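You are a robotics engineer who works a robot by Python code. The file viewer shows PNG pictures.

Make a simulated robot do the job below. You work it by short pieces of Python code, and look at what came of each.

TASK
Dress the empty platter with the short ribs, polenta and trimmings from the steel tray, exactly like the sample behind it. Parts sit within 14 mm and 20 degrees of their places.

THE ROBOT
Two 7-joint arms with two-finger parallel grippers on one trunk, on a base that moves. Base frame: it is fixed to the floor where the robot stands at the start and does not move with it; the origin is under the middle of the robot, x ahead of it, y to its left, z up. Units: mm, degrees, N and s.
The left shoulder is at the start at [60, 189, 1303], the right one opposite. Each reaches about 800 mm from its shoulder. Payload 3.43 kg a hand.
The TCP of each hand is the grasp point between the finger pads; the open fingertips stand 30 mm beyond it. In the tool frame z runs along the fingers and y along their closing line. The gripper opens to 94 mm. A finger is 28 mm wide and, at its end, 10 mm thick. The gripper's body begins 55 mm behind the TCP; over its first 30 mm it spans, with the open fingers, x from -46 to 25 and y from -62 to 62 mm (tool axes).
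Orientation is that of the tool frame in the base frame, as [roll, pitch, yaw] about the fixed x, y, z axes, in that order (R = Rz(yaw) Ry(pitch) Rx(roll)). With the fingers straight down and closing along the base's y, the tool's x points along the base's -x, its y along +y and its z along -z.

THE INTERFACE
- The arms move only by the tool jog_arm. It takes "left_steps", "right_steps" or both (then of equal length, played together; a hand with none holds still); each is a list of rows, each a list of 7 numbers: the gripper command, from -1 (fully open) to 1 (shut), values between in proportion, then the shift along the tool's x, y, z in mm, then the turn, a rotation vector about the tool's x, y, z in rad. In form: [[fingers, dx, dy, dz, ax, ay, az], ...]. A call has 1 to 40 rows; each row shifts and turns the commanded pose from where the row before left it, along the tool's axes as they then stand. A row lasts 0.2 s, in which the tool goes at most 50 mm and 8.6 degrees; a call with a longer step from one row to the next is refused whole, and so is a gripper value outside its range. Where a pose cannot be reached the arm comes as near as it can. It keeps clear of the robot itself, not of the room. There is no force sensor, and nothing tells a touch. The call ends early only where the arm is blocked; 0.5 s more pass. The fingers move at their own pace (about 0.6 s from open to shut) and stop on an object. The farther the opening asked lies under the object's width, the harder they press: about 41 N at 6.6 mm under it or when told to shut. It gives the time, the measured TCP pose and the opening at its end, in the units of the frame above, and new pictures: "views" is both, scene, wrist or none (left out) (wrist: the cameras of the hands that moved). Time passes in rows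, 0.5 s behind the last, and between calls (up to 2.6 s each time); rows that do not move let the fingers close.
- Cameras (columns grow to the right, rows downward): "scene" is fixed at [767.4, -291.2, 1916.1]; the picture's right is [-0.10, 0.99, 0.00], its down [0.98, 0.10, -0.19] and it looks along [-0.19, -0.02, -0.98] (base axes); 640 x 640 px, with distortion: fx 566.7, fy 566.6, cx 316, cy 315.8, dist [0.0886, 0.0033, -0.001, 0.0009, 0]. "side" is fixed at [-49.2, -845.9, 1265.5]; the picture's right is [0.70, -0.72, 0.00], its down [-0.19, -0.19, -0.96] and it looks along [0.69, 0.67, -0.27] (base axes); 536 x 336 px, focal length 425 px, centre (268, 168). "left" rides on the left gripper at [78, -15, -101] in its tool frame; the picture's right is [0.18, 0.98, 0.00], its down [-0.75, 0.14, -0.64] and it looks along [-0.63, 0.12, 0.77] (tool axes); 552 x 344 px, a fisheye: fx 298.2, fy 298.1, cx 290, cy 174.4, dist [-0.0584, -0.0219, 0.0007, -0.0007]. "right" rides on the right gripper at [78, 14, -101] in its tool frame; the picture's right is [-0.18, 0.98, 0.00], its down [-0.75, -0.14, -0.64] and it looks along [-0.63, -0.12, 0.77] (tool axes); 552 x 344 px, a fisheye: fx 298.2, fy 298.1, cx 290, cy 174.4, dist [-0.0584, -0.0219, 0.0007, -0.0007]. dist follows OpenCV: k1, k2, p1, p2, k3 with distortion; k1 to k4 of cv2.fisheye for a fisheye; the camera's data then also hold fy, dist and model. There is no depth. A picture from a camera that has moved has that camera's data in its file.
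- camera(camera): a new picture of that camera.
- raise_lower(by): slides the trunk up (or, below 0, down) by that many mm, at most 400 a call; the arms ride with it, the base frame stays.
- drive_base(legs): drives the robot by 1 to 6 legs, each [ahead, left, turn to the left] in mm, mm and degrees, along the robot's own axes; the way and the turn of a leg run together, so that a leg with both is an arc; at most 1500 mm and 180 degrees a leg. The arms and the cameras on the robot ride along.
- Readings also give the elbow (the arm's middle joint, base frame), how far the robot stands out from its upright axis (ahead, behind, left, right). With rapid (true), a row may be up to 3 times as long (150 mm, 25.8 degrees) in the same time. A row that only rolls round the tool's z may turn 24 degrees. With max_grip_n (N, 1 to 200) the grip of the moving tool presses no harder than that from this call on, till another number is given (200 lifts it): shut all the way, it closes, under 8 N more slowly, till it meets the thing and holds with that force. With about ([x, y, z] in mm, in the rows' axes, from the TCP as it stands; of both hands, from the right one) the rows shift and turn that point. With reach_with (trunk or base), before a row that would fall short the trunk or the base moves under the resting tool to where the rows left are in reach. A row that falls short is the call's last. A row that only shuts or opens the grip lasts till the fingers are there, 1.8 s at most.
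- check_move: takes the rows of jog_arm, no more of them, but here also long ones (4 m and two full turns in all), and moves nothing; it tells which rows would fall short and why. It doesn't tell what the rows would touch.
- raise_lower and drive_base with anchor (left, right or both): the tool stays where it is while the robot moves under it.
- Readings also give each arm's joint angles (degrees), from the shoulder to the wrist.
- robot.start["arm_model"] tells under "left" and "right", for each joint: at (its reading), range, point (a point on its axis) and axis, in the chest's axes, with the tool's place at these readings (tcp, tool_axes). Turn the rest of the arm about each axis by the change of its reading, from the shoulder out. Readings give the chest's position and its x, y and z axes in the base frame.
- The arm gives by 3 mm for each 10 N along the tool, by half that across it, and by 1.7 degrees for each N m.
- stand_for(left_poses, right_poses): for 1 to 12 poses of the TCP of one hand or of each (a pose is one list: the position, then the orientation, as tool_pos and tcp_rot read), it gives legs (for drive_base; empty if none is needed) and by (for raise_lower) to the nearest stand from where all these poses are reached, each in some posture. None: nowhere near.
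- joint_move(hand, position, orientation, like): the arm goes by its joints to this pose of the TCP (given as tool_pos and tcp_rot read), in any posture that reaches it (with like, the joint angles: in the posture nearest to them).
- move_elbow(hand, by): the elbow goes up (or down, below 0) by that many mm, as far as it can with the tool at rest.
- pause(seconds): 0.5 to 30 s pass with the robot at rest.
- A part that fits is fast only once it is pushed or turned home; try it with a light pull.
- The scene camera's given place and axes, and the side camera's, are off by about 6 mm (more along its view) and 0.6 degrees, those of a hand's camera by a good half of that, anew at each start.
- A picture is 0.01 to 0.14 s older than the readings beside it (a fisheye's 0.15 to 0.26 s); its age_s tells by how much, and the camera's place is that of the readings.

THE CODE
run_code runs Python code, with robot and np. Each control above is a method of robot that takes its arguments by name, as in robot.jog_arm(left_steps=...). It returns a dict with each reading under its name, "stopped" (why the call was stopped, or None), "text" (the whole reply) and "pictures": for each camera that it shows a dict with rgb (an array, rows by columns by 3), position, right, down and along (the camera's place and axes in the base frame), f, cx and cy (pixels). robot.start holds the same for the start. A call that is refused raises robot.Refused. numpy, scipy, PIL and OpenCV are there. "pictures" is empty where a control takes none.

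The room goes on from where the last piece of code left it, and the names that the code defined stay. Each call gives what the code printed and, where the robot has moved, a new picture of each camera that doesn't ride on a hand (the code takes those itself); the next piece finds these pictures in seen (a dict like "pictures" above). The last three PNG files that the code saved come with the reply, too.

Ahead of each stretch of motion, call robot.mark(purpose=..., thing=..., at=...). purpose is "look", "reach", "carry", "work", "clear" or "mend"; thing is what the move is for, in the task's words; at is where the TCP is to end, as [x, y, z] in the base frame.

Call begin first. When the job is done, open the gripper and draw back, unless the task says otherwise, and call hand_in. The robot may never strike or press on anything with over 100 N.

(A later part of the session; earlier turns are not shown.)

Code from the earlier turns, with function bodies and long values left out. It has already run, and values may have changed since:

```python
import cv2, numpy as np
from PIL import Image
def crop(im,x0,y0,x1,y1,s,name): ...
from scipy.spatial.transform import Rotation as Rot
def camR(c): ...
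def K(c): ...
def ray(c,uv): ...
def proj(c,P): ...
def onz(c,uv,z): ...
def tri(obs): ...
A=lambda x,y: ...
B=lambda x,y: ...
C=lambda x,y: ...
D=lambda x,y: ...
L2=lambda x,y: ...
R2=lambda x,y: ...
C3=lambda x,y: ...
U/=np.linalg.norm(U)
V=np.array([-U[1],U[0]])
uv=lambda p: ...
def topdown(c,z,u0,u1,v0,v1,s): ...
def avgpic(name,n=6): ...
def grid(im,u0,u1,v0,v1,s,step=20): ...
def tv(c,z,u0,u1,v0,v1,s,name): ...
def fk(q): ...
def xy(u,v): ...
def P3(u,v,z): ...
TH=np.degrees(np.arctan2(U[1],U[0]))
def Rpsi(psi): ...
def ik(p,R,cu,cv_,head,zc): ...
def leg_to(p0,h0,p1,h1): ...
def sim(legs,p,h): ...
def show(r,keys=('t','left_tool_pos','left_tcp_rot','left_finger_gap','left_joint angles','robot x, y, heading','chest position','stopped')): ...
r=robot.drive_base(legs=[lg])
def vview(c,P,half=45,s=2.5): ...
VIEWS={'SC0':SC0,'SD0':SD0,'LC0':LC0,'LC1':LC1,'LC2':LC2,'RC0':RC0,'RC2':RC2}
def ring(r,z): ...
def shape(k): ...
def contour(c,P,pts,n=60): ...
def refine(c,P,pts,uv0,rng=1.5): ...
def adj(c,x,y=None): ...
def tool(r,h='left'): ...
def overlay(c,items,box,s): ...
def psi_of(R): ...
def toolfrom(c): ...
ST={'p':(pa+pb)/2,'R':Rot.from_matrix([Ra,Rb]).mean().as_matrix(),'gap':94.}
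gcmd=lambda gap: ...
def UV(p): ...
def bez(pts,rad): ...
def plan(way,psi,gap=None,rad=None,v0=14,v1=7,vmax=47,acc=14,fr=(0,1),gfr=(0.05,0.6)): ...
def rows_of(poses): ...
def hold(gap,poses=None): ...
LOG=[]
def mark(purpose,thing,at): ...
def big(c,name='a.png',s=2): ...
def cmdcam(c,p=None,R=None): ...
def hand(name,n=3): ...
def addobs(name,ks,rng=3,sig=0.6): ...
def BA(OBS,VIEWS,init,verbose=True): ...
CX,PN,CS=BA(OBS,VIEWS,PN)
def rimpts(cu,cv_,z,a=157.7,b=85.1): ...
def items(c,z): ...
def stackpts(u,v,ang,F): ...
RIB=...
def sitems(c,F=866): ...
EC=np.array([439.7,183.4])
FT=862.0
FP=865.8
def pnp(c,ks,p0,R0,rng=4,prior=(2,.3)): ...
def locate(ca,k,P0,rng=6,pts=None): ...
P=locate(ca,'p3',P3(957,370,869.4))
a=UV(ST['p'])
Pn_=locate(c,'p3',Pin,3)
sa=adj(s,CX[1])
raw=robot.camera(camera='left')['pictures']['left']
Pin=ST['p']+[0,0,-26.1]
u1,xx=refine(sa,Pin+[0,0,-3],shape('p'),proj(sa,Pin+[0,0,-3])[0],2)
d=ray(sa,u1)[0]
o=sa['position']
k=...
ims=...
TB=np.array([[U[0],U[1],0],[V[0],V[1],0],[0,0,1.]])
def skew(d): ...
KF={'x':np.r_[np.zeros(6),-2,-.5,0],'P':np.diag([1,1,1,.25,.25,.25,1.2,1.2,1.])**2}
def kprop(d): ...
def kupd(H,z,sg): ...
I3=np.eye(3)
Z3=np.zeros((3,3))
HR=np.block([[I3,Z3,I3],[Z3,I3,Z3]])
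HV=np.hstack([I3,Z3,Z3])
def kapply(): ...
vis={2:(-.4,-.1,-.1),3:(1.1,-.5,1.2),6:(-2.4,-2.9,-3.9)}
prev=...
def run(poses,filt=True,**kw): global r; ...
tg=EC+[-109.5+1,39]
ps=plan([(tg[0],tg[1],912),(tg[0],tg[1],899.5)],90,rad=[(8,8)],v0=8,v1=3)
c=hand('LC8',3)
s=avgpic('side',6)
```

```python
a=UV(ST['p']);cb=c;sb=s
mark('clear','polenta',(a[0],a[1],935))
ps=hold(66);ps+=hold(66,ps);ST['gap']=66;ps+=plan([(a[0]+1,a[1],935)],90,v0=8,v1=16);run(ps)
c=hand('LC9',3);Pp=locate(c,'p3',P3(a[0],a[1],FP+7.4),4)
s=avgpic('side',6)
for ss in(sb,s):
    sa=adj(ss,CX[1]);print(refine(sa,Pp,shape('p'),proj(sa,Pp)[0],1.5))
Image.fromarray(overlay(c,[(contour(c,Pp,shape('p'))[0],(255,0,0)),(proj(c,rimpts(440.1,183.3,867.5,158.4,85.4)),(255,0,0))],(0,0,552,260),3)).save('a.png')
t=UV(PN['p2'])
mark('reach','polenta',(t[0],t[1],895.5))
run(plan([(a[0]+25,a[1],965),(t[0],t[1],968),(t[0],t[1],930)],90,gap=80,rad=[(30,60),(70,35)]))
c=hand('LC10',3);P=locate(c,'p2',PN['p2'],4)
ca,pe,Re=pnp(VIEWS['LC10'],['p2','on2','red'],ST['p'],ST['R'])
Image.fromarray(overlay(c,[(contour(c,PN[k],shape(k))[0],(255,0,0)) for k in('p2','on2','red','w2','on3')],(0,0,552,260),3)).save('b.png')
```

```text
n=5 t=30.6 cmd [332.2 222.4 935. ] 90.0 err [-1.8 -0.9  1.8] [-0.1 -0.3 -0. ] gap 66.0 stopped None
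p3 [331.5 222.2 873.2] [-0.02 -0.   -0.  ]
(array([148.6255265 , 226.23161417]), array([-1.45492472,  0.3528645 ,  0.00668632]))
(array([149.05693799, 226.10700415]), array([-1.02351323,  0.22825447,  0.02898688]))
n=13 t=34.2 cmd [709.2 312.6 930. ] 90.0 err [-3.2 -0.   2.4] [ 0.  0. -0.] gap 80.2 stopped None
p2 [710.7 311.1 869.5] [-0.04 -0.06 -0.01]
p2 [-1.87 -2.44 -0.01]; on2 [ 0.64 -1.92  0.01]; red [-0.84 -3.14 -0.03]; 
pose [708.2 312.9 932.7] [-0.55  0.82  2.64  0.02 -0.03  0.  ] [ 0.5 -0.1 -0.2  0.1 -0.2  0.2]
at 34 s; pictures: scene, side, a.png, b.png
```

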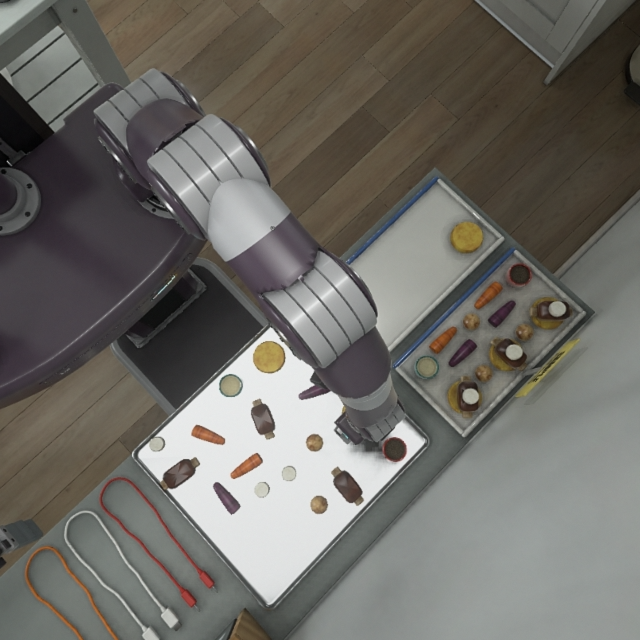

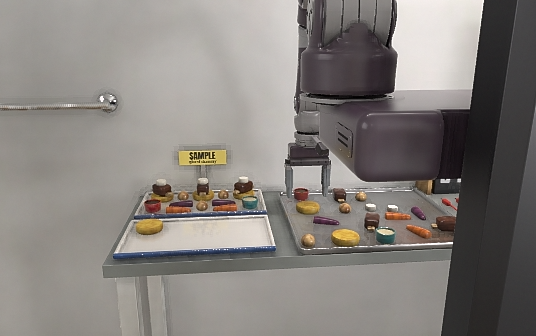

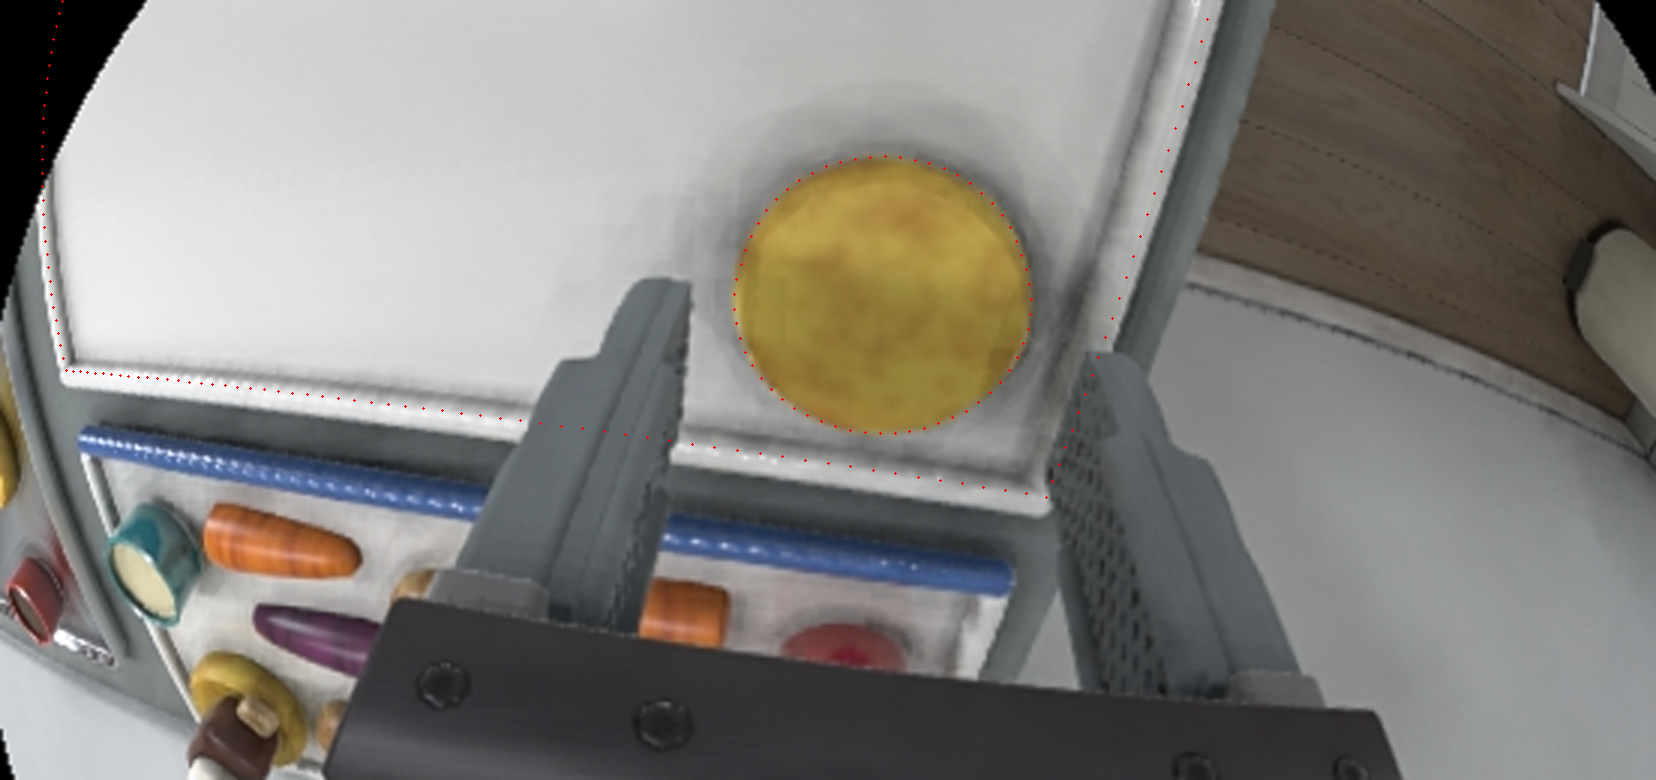

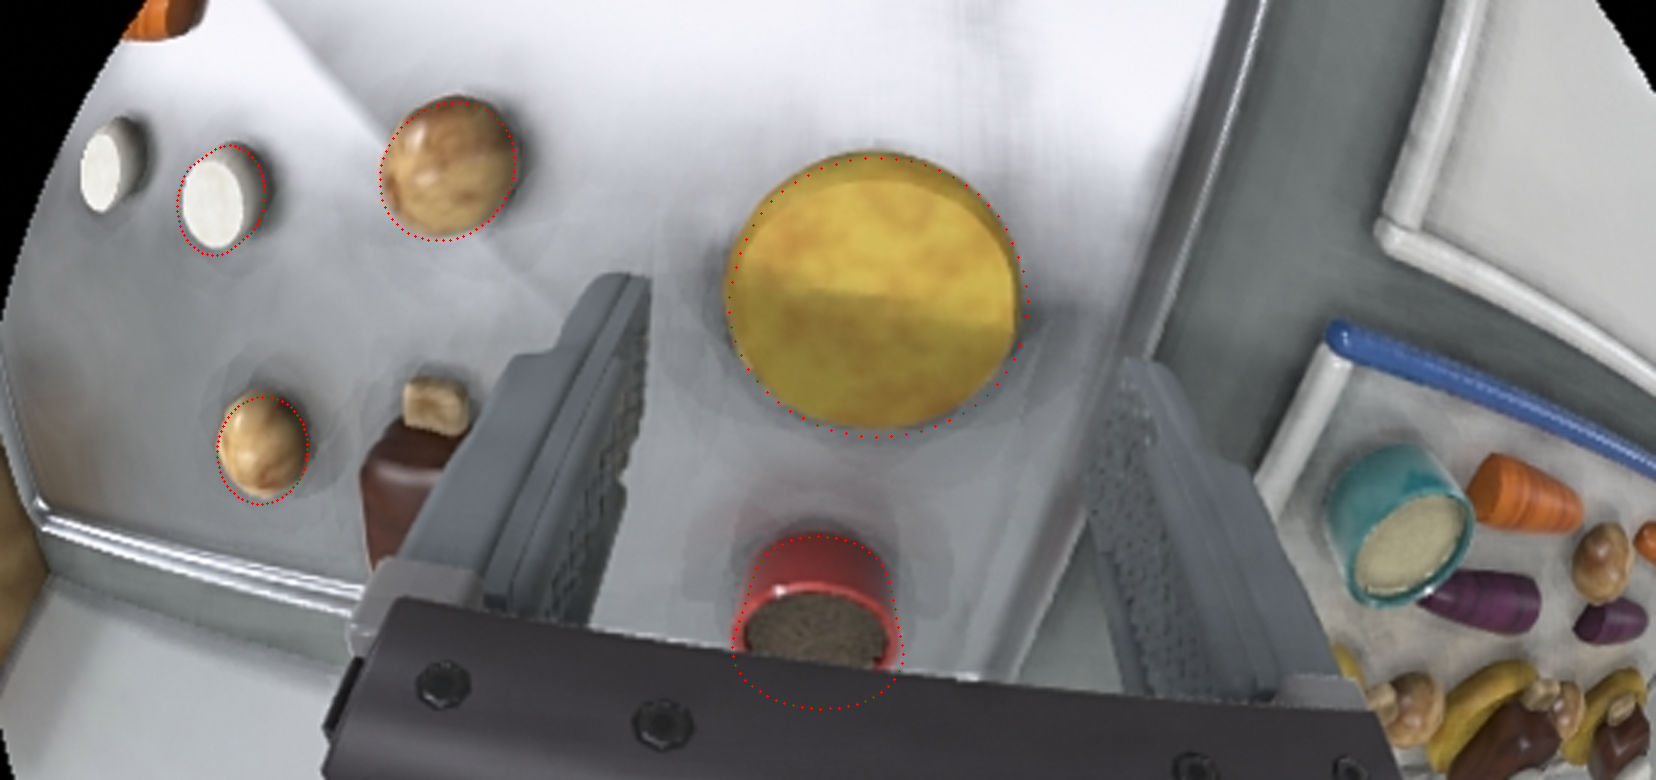

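```python
def grip(gap):
    q=ST['p'];run([(q+[0,0,-.15],ST['R'],ST['psi'],gap),(q+[0,0,-.3],ST['R'],ST['psi'],gap)],filt=False)
def down(u,v,z,psi=None,v1=3):
    a=UV(ST['p']);run(plan([(u,v,z+0.55*(a[2]-z)),(u,v,z)],ST['psi'] if psi is None else psi,rad=[(8,8)],v0=8,v1=v1),filt=False)
down(710.2,312.3,893.8)
c=hand('t',1);ca,pe,Re=pnp(VIEWS['t'],['p2','on2','w2','on3'],ST['p'],ST['R'])
assert 893<UV(pe)[2]<897.5
grip(54)
assert 57<r['left_finger_gap']<61
zg=UV(pe)[2]-.3;a=UV(ST['p']);tg=EC+[0,39]
mark('carry','polenta',(tg[0],tg[1],899.5))
run(plan([(a[0],a[1],960),(tg[0],tg[1],960),(tg[0],tg[1],925)],90,rad=[(40,60),(70,30)],v0=8))
c=hand('LC11',3);print(zg)
Image.fromarray(overlay(c,[(contour(c,Pp,shape('p'))[0],(255,0,0)),(proj(c,rimpts(440.1,183.3,867.5,158.4,85.4)),(255,0,0)),(proj(c,rimpts(441.3,383.2,867.5,158.4,85.4)),(255,0,0))],(0,0,552,260),3)).save('a.png')
s=avgpic('side',6);sa=adj(s,CX[1]);Pin=ST['p']+[0,0,869.5-zg]
u1,xx=refine(sa,Pin,shape('p'),proj(sa,Pin)[0],2);print(xx)
d=ray(sa,u1)[0];o=sa['position'];k=(tg[1]-o[:2]@V)/(d[:2]@V);print(UV(o+k*d-Pin))
```

```text
n=4 t=35.5 cmd [710.2 312.3 893.8] 90.0 err [-2.3 -1.3 -0.4] [-0.1  0.  -0. ] gap 80.2 stopped None
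p2 [-2.72  0.63 -0.  ]; on2 [-0.41  1.2   0.01]; w2 [1.04 0.28 0.  ]; on3 [ 0.21 -0.37  0.01]; 
pose [709.1 311.  894.9] [-1.68 -0.27  1.15 -0.09 -0.08  0.05] [ 0.1 -0.   0.1 -0.3 -0.6  0.3  0.1  0. ]
n=2 t=37.6 cmd [710.2 312.3 893.5] 90.0 err [-2.  -1.  -0.1] [-0.3 -0.   0.1] gap 59.6 stopped None
n=12 t=40.8 cmd [439.7 222.4 925. ] 90.0 err [-1.6  0.7  1.3] [-0.1 -0.2  0.1] gap 59.6 stopped None
894.6486617194838
[-1.17376175 -0.72835194  0.01060752]
[-2.55959602 -0.05081338  2.00438895]
at 41 s; pictures: scene, side, a.png
```

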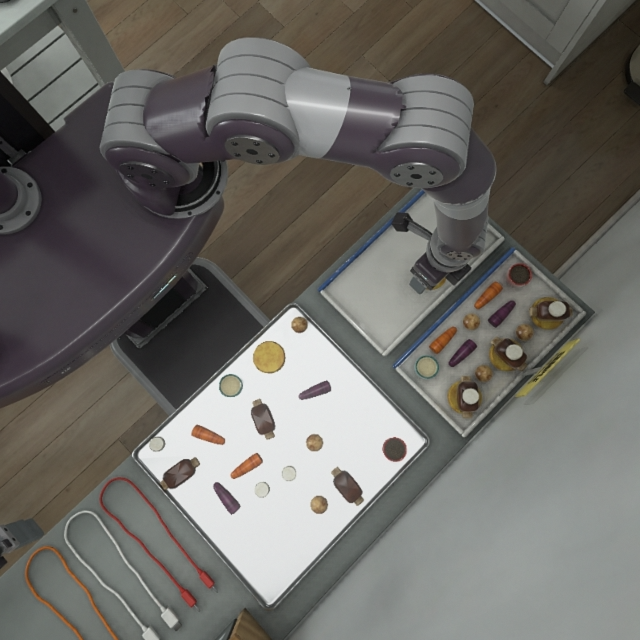

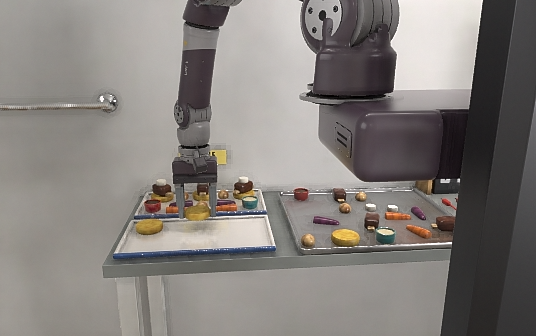

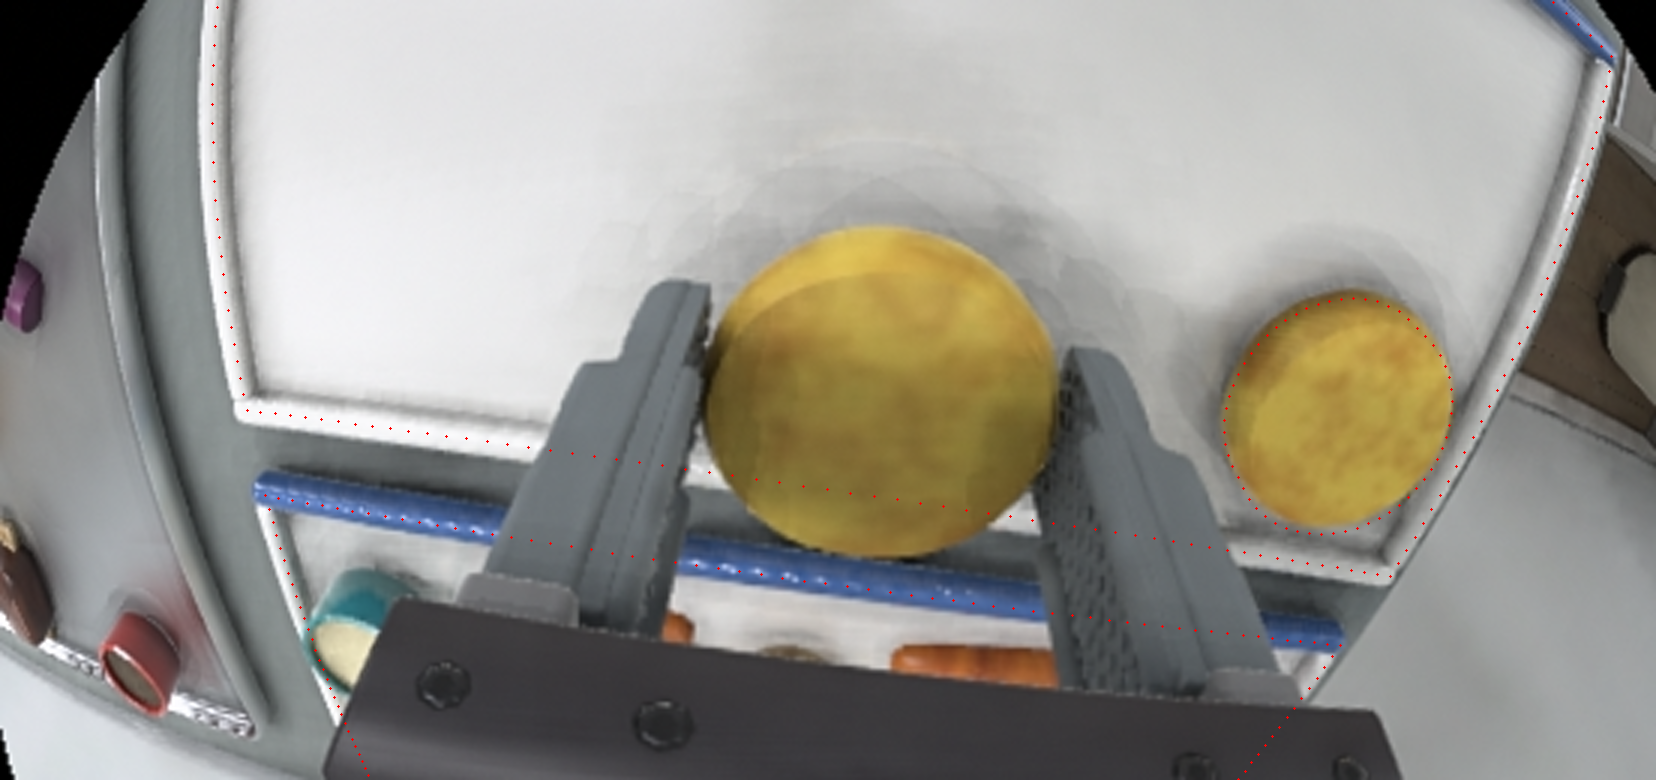

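```python
def release(thing,gap,up=32,dxy=(0,0)):
    a=UV(ST['p']);mark('clear',thing,(a[0]+dxy[0],a[1]+dxy[1],a[2]+up))
    ps=hold(gap);ps+=hold(gap,ps);ST['gap']=gap;ps+=plan([(a[0]+dxy[0],a[1]+dxy[1],a[2]+up)],ST['psi'],v0=8,v1=16);run(ps)
def reach(thing,u,v,zg,psi,gap,zh=930,zt=965):
    a=UV(ST['p']);mark('reach',thing,(u,v,zg));d=np.array([u,v])-a[:2];d/=np.linalg.norm(d)
    zt=max(zt,a[2]+1)
    run(plan([(a[0]+15*d[0],a[1]+15*d[1],zt),(u,v,max(zt-5,zh+25)),(u,v,zh)],psi,gap=gap,rad=[(30,60),(70,35)]))
down(440.7,221.4,897.6)
release('polenta',68)
c=hand('t',2);PL={'L':Pp};PL['M']=locate(c,'p2',P3(439.7,222.4,FP+7.4),4)
t=UV(PN['p1']);reach('polenta',t[0],t[1],895,90,78)
c=hand('LC12',3);P=locate(c,'p1',PN['p1'],4)
ca,pe,Re=pnp(VIEWS['LC12'],['p1','on1','teal'],ST['p'],ST['R'])
Image.fromarray(overlay(ca,[(contour(ca,PN[k],shape(k))[0],(255,0,0)) for k in('p1','on1','teal','w1')],(0,0,552,260),3)).save('b.png')
sc=avgpic('scene',4);tv(adj(sc,CX[0]),873,260,620,70,490,2.5,'a.png')
```

```text
n=3 t=41.7 cmd [440.7 221.4 897.6] 90.0 err [-1.7 -0.9  0.8] [-0.1 -0.2  0.1] gap 59.6 stopped None
n=5 t=43.3 cmd [440.7 221.4 929.6] 90.0 err [-2.  -0.7  2.2] [-0.1 -0.2  0.1] gap 67.4 stopped None
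p2 [440.1 222.9 873.2] [0.   0.02 0.01]
n=11 t=46.5 cmd [754.6 125.7 930. ] 90.0 err [-2.5  1.2  1.6] [-0.4 -0.1  0.1] gap 77.7 stopped None
p1 [754.7 124.9 869.6] [ 0.01 -0.02 -0.01]
p1 [ 0.07 -1.11 -0.  ]; on1 [ 0.33 -0.51  0.02]; teal [ 4.39 -0.28 -0.01]; 
pose [755.6 125.2 932.7] [ 0.39 -1.06  2.49 -0.09 -0.09 -0.04] [ 1.9  0.6 -0.5 -0.2 -1.4 -0.4]
at 47 s; pictures: scene, side, b.png, a.png
```

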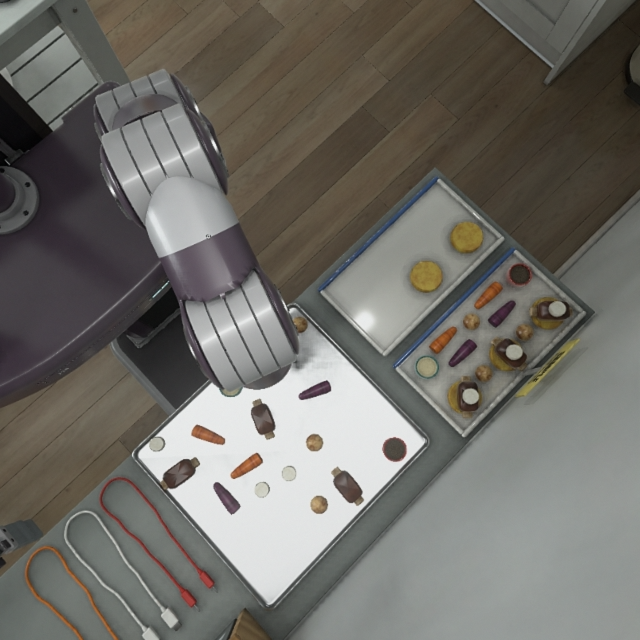

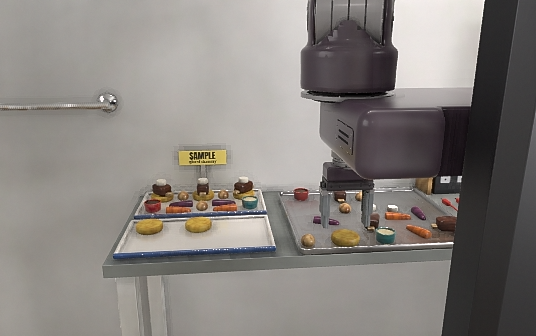

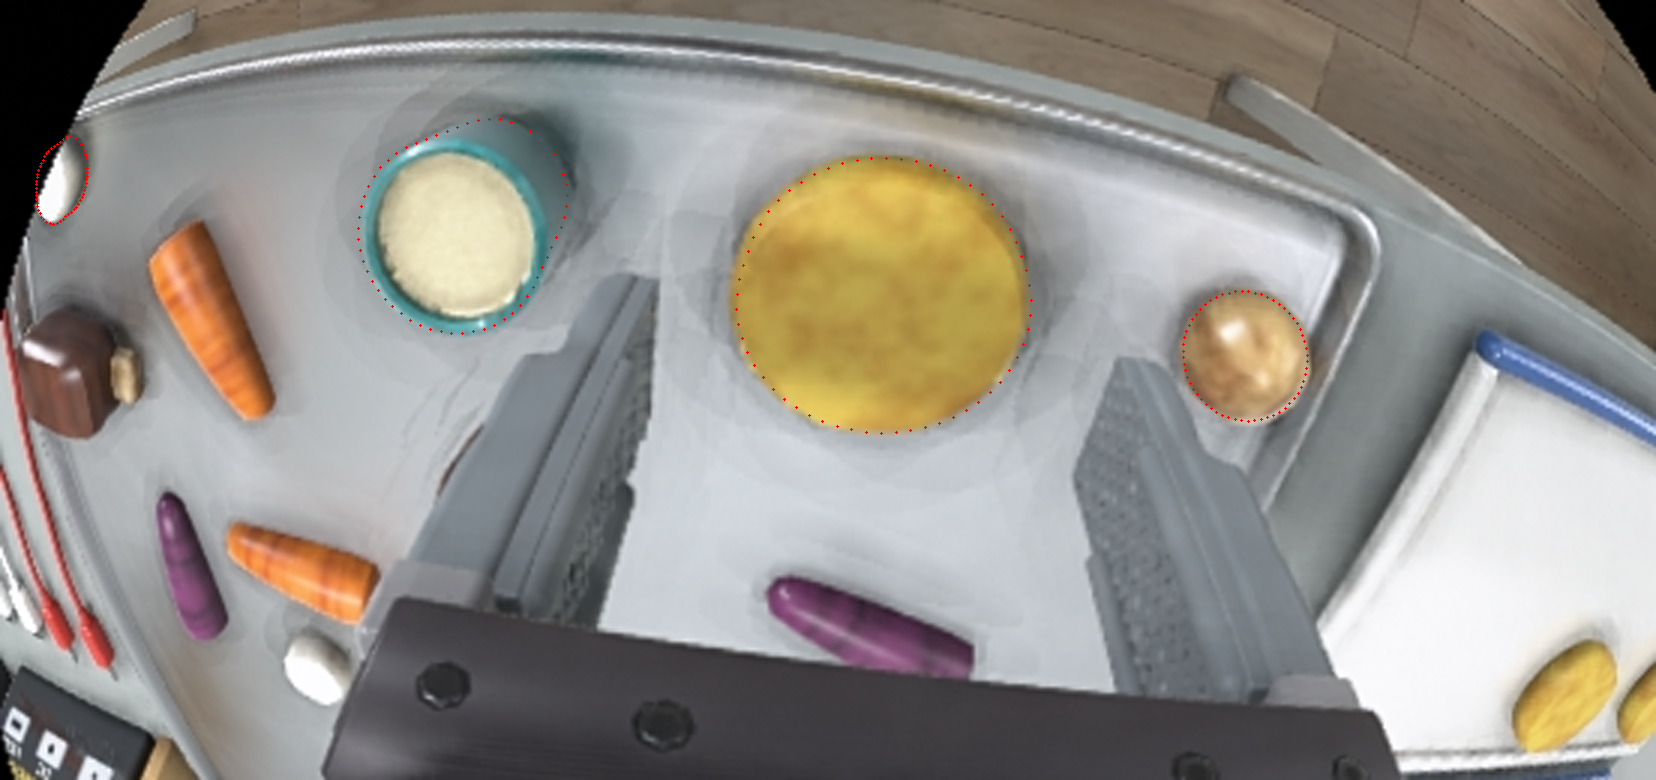

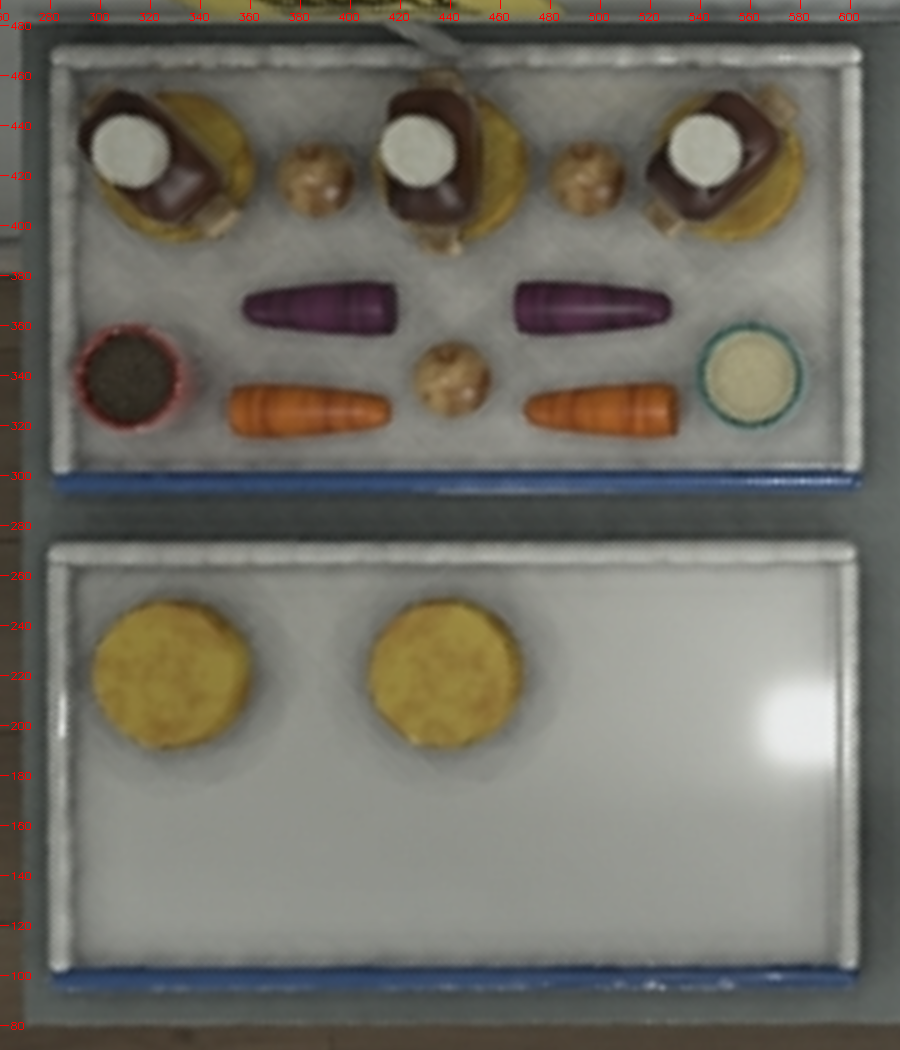

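```python
ST['p']=ST['p']+[0,0,1.2];KF['x'][8]-=1.2*0.6
OFF=np.array([2.,1.])
def carry(thing,u,v,z,psi,zt=960,zs=None):
    a=UV(ST['p']);mark('carry',thing,(u,v,z))
    run(plan([(a[0],a[1],zt),(u,v,zt),(u,v,z)],psi,rad=[(zt-a[2]-22,60),(70,zt-z-(zs or 25))],v0=8,v1=2.5,fr=(0.03,0.97)))
down(754.7,125.6,894.5)
grip(54);assert 57<r['left_finger_gap']<61
tg=EC+[109.5,39]+OFF-[1,0]
carry('polenta',tg[0],tg[1],898.2,90,zt=955)
release('polenta',66)
c=hand('t',2);PL['R']=locate(c,'p1',P3(549.2,222.4,FP+7.4),4)
RB={'R1':(811.6,387.2,85.8),'R2':(839,200.2,68.6),'R3':(1007.1,166.2,172)}
u,v,an=RB['R3'];reach('short rib',u,v,900,an,54,zh=938,zt=970)
c=hand('LC13',3)
def ribpts(an): return RIB@Rot.from_euler('z',an+TH,degrees=True).as_matrix().T
BONE=np.array([[sx*37,sy*8,z] for sx in(-1,1) for sy in(-1,1) for z in(3,10)],float)
def ribit(c,u,v,an,F):
    Rz=Rot.from_euler('z',an+TH,degrees=True).as_matrix()
    return [(contour(c,P3(u,v,F),RIB@Rz.T)[0],(255,0,0)),(contour(c,P3(u,v,F),BONE@Rz.T)[0],(0,255,0))]
Image.fromarray(overlay(c,ribit(c,u,v,an,FT)+[(contour(c,PN[k],shape(k))[0],(255,0,0)) for k in('w1','teal','w2','w3')],(0,0,552,260),3)).save('a.png')
for k,uu in(('L',331.5),('M',440.7),('R',550)):
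    P0=P3(uu,422,914.5);print(k,[ (lambda t_:(uv(t_[0]),t_[1]))(tri([(CS[vn],refine(CS[vn],P0,shape('w'),proj(CS[vn],P0)[0],1)[0]) for vn in (('SC0','SD0','LC0') if k=='L' else ('SC0','SD0'))]))])
```

```text
n=4 t=47.8 cmd [754.7 125.6 894.5] 90.0 err [-1.8 -1.  -0.3] [-0.3 -0.   0.1] gap 77.4 stopped None
n=2 t=49.8 cmd [754.7 125.6 894.2] 90.0 err [-1.7 -0.4  0. ] [-0.4 -0.   0.1] gap 59.1 stopped None
n=11 t=52.3 cmd [550.2 223.4 898.2] 90.0 err [-0.3 -1.9 -0.1] [ 0.  0. -0.] gap 59.1 stopped None
n=5 t=54.0 cmd [550.3 223.3 930.2] 90.0 err [-2.1 -1.9 -0.4] [-0.  0. -0.] gap 66.1 stopped None
p1 [551.2 225.  873.2] [-0.05  0.04  0.02]
n=15 t=57.4 cmd [1007.1  166.2  938. ] 172.0 err [-1.8 -1.8 -2. ] [-0.1  0.1 -0.2] gap 54.1 stopped None
L [(array([330.4, 423.4, 912.9]), [0.5, 0.2, 0.3])]
M [(array([441.6, 423.4, 914.1]), [0.6, 0.6])]
R [(array([551.1, 423.8, 913.1]), [0.0, 0.0])]
at 57 s; pictures: scene, side, a.png
```

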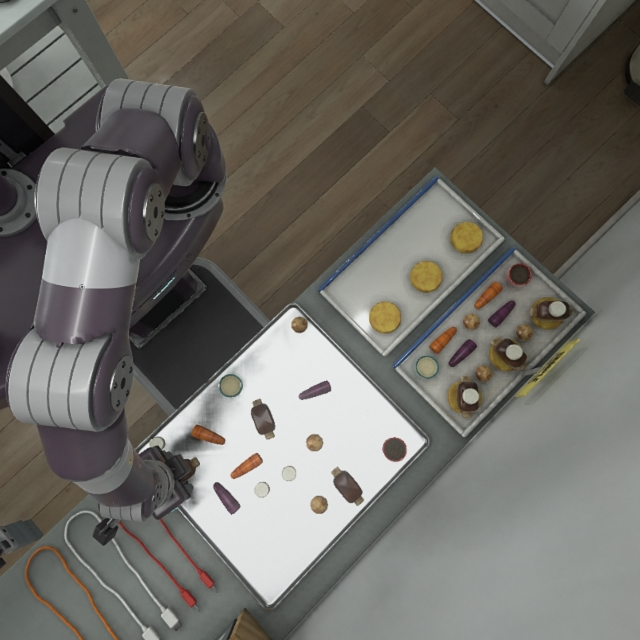

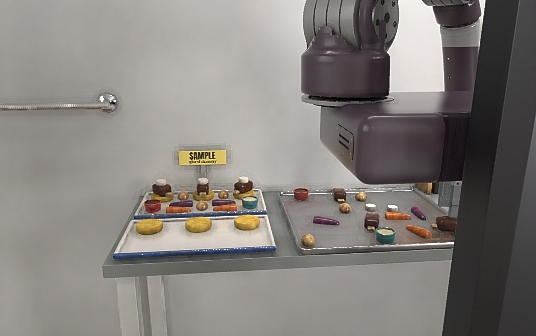

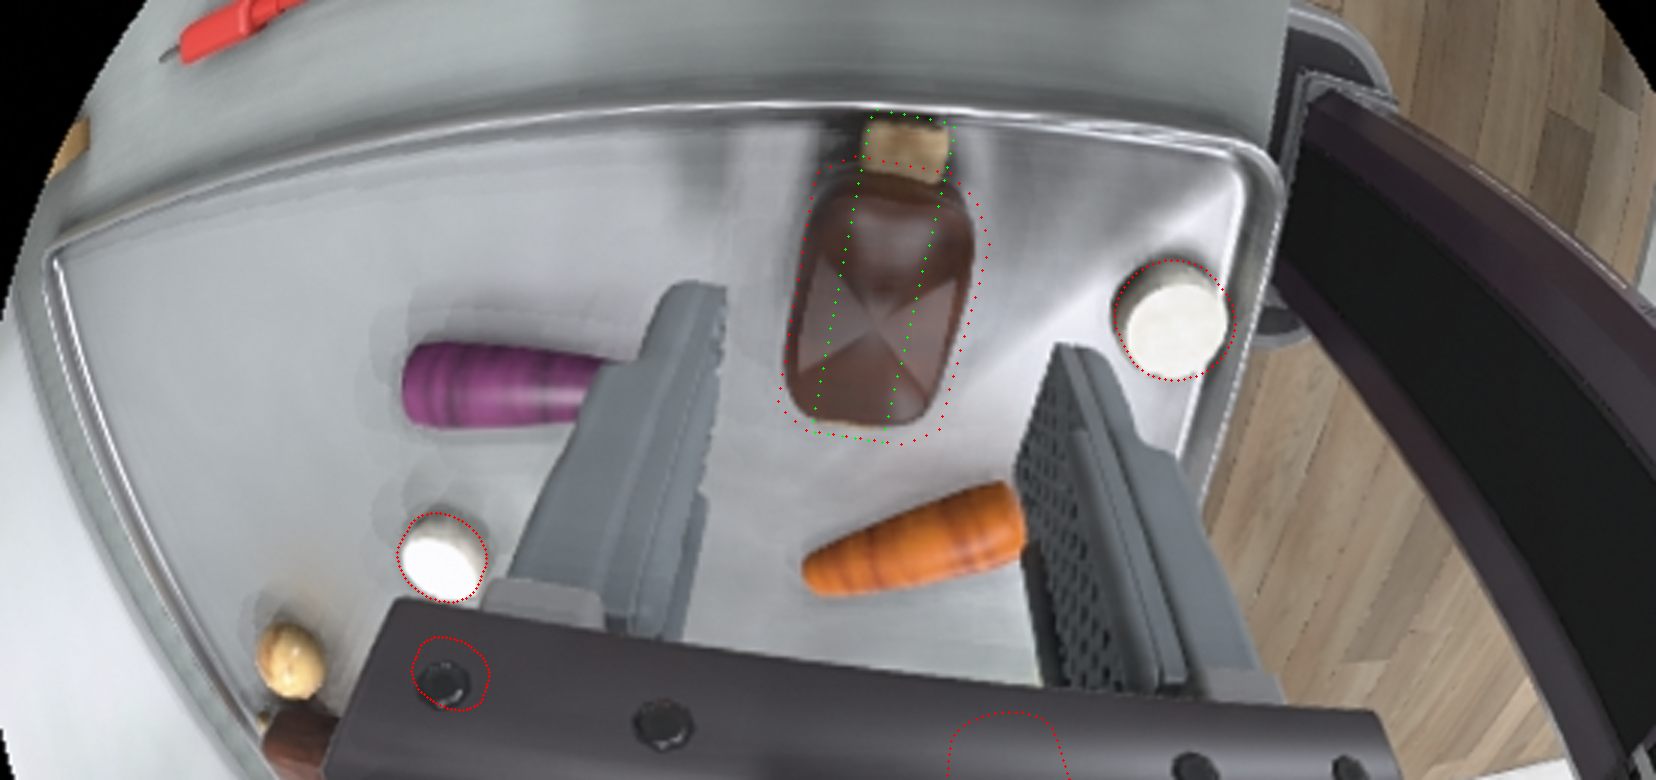

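```python
sc=adj(avgpic('scene',5),CX[0])
for k,du in(('L',-109.5),('M',0),('R',109.5)): PL[k]=UV(locate(sc,'p'+k,P3(EC[0]+du,222.4,FP+7.4),2))
for k,du in(('L',-109.5),('M',0),('R',109.5)): locate(CS['SC0'],'ps'+k,P3(440.7+du,422.4,FP+7.4),1)
down(1006.6,166.5,899.5)
grip(25);assert 28<r['left_finger_gap']<36
c=hand('t',1);big(c,'a.png')
a=UV(ST['p']);tg=(PL['L'][:2]+EC+[-109.5,39])/2+OFF;z=a[2]+18.8
mark('carry','short rib',(tg[0],tg[1],z))
run(plan([(a[0]-5,a[1],972),(tg[0],tg[1],975),(tg[0],tg[1],z+14)],135,rad=[(45,60),(70,35)],v0=8,fr=(.03,.97)))
c=hand('LC14',3)
Image.fromarray(overlay(c,[(contour(c,P3(*PL[k]),shape('p'))[0],(255,0,0)) for k in 'LM']+[(proj(c,rimpts(440.1,183.3,867.5,158.4,85.4)),(255,0,0)),(proj(c,rimpts(441.3,383.2,867.5,158.4,85.4)),(255,0,0))],(0,0,552,260),3)).save('b.png')
s=avgpic('side',6);Image.fromarray(overlay(s,[],(105,170,205,260),12)).save('c.png')
```

```text
pL [329.1 220.4 873.2] [ 0.05 -0.05 -0.  ]
pM [438.6 220.8 873.2] [ 0.05 -0.04 -0.  ]
pR [549.5 221.5 873.2] [ 0.06 -0.02 -0.01]
psL [329.7 423.2 873.2] [ 0.04 -0.05  0.02]
psM [442.1 423.4 873.2] [ 0.04 -0.04 -0.03]
psR [551.3 423.8 873.2] [0.01 0.03 0.  ]
n=4 t=58.5 cmd [1006.6  166.5  899.5] 172.0 err [-1.  -1.2 -3.1] [-0.1  0.  -0.2] gap 54.1 stopped None
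n=2 t=60.8 cmd [1006.6  166.5  899.2] 172.0 err [-1.7 -1.  -0.5] [-0.  -0.2  0.2] gap 33.9 stopped None
n=20 t=65.8 cmd [331.7 222.4 932. ] 135.0 err [-0.6 -4.6  0.4] [-0.1  0.2 -0. ] gap 33.9 stopped None
at 66 s; pictures: scene, side, a.png, b.png, c.png
```

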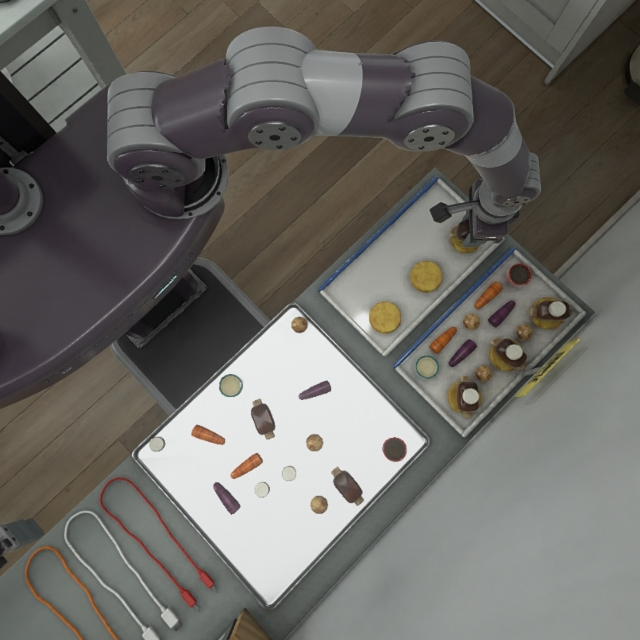

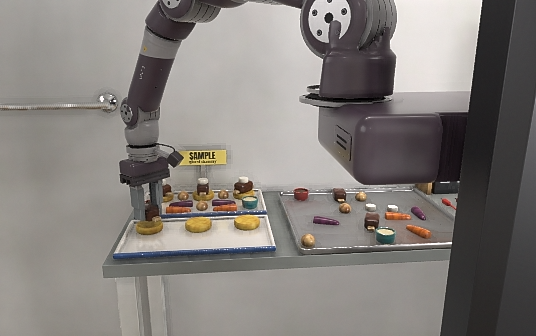

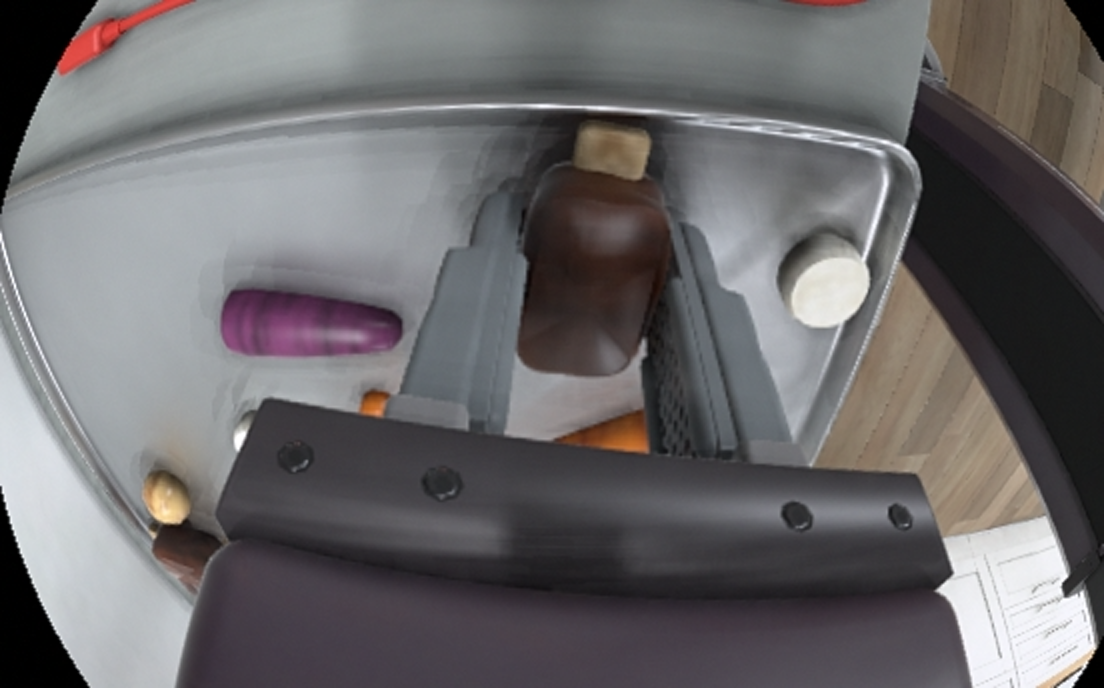

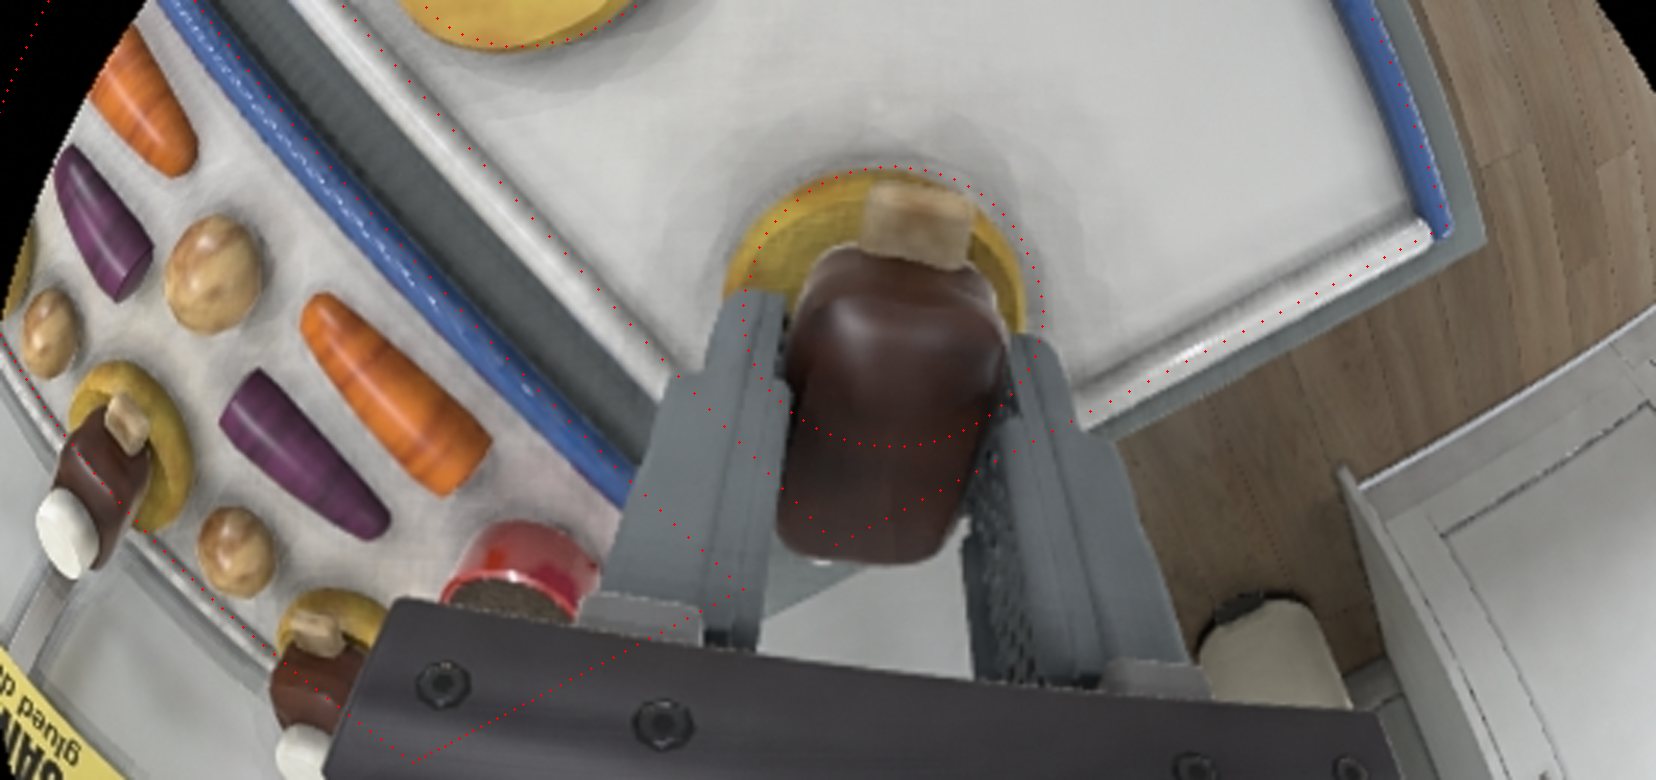

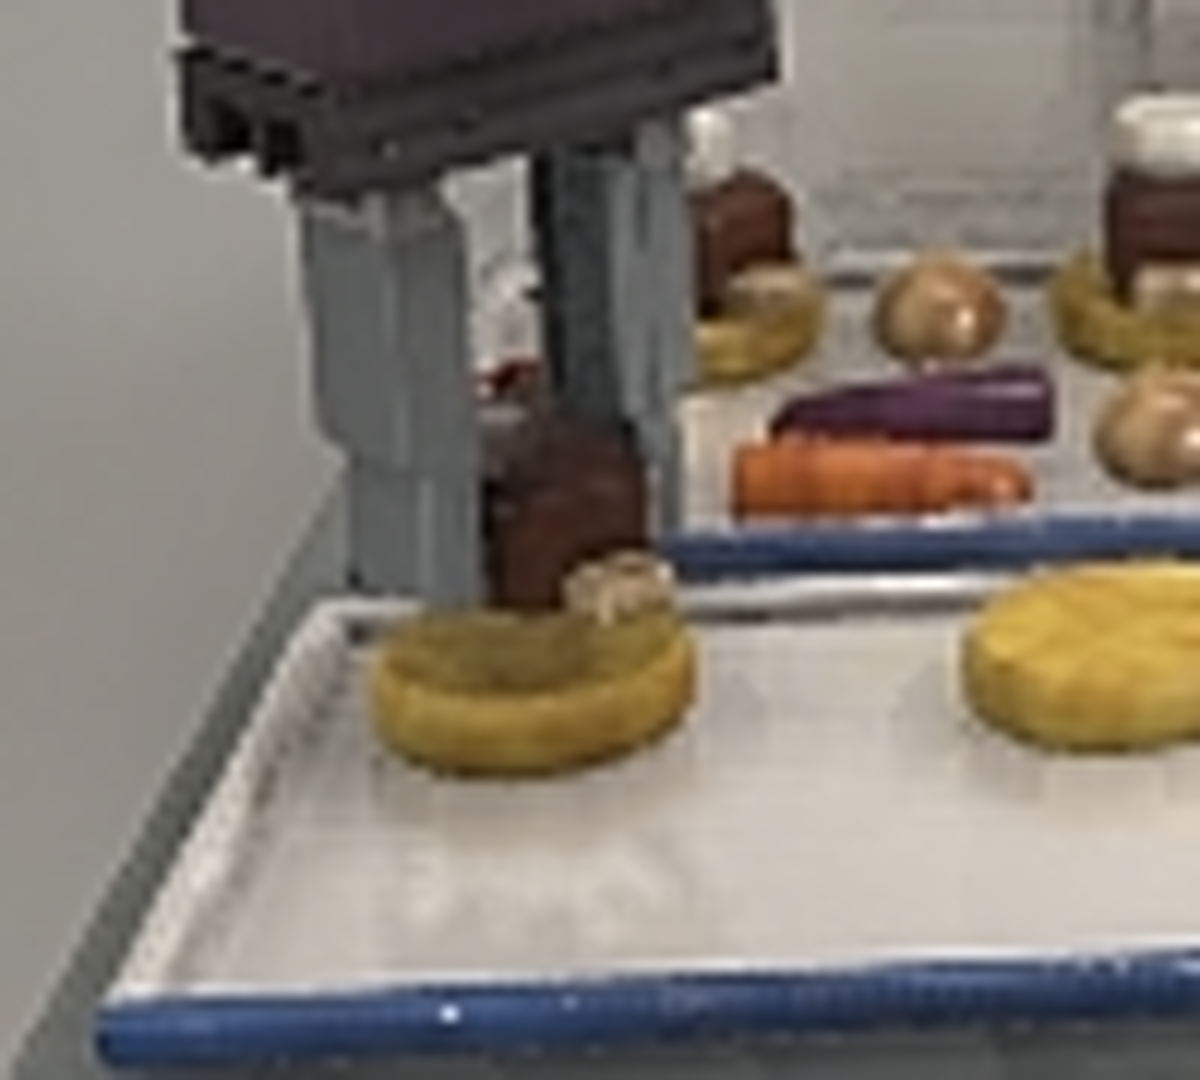

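```python
a=UV(ST['p']);down(a[0]+.7,a[1]+2.8,917.2)
sb=avgpic('side',4);cb=hand('t',2)
release('short rib',46,up=36)
s=avgpic('side',4);c=hand('t',2)
Image.fromarray(np.hstack([overlay(sb,[],(125,185,180,245),12),overlay(s,[],(125,185,180,245),12)])).save('c.png')
u,v,an=RB['R1'];reach('short rib',u,v,900,an,54,zh=938,zt=975)
c=hand('LC15',3)
RIB=np.array([[sx*x,sy*y,z] for sx in(-1,1) for sy in(-1,1) for x,y in((25.5,8),(20,15.5),(10,16.5)) for z in(4,22)]+[[sx*21,sy*11,z] for sx in(-1,1) for sy in(-1,1) for z in(0,26.5)],float)
BONE=np.array([[sx*36,sy*8,z] for sx in(-1,1) for sy in(-1,1) for z in(4,10)],float)
Image.fromarray(overlay(c,ribit(c,u,v,an,FT)+[(contour(c,PN[k],shape(k))[0],(255,0,0)) for k in('on2','on3','red','w2','w3')],(0,0,552,260),3)).save('a.png')
ca,pe,Re=pnp(VIEWS['LC15'],['on3','red','w2','w3'],ST['p'],ST['R'])
sc=adj(avgpic('scene',4),CX[0]);tv(sc,895,260,620,70,490,2.5,'b.png')
```

```text
n=2 t=66.6 cmd [332.5 224.8 917.2] 135.0 err [-2.3 -1.7  0.1] [-0.1  0.3  0.1] gap 33.9 stopped None
n=5 t=68.2 cmd [332.5 224.8 953.2] 135.0 err [-0.4 -0.8 -2.1] [-0.   0.1 -0. ] gap 46.3 stopped None
n=15 t=72.4 cmd [811.6 387.2 938. ] 85.8 err [-2.7  0.1 -1.1] [-0.1 -0.1  0.4] gap 54.2 stopped None
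on3 [-1.72  0.48  0.03]; red [-1.    1.03 -0.02]; w2 [-3.78 -3.8  -0.06]; w3 [-2.78 -3.83  0.05]; 
pose [810.1 388.6 935.3] [-0.26  1.84 -2.66  0.17  0.01  0.42] [-2.1 -2.1  1.  -0.3  1.5  1.4 -0.   1.9]
at 72 s; pictures: scene, side, c.png, a.png, b.png
```

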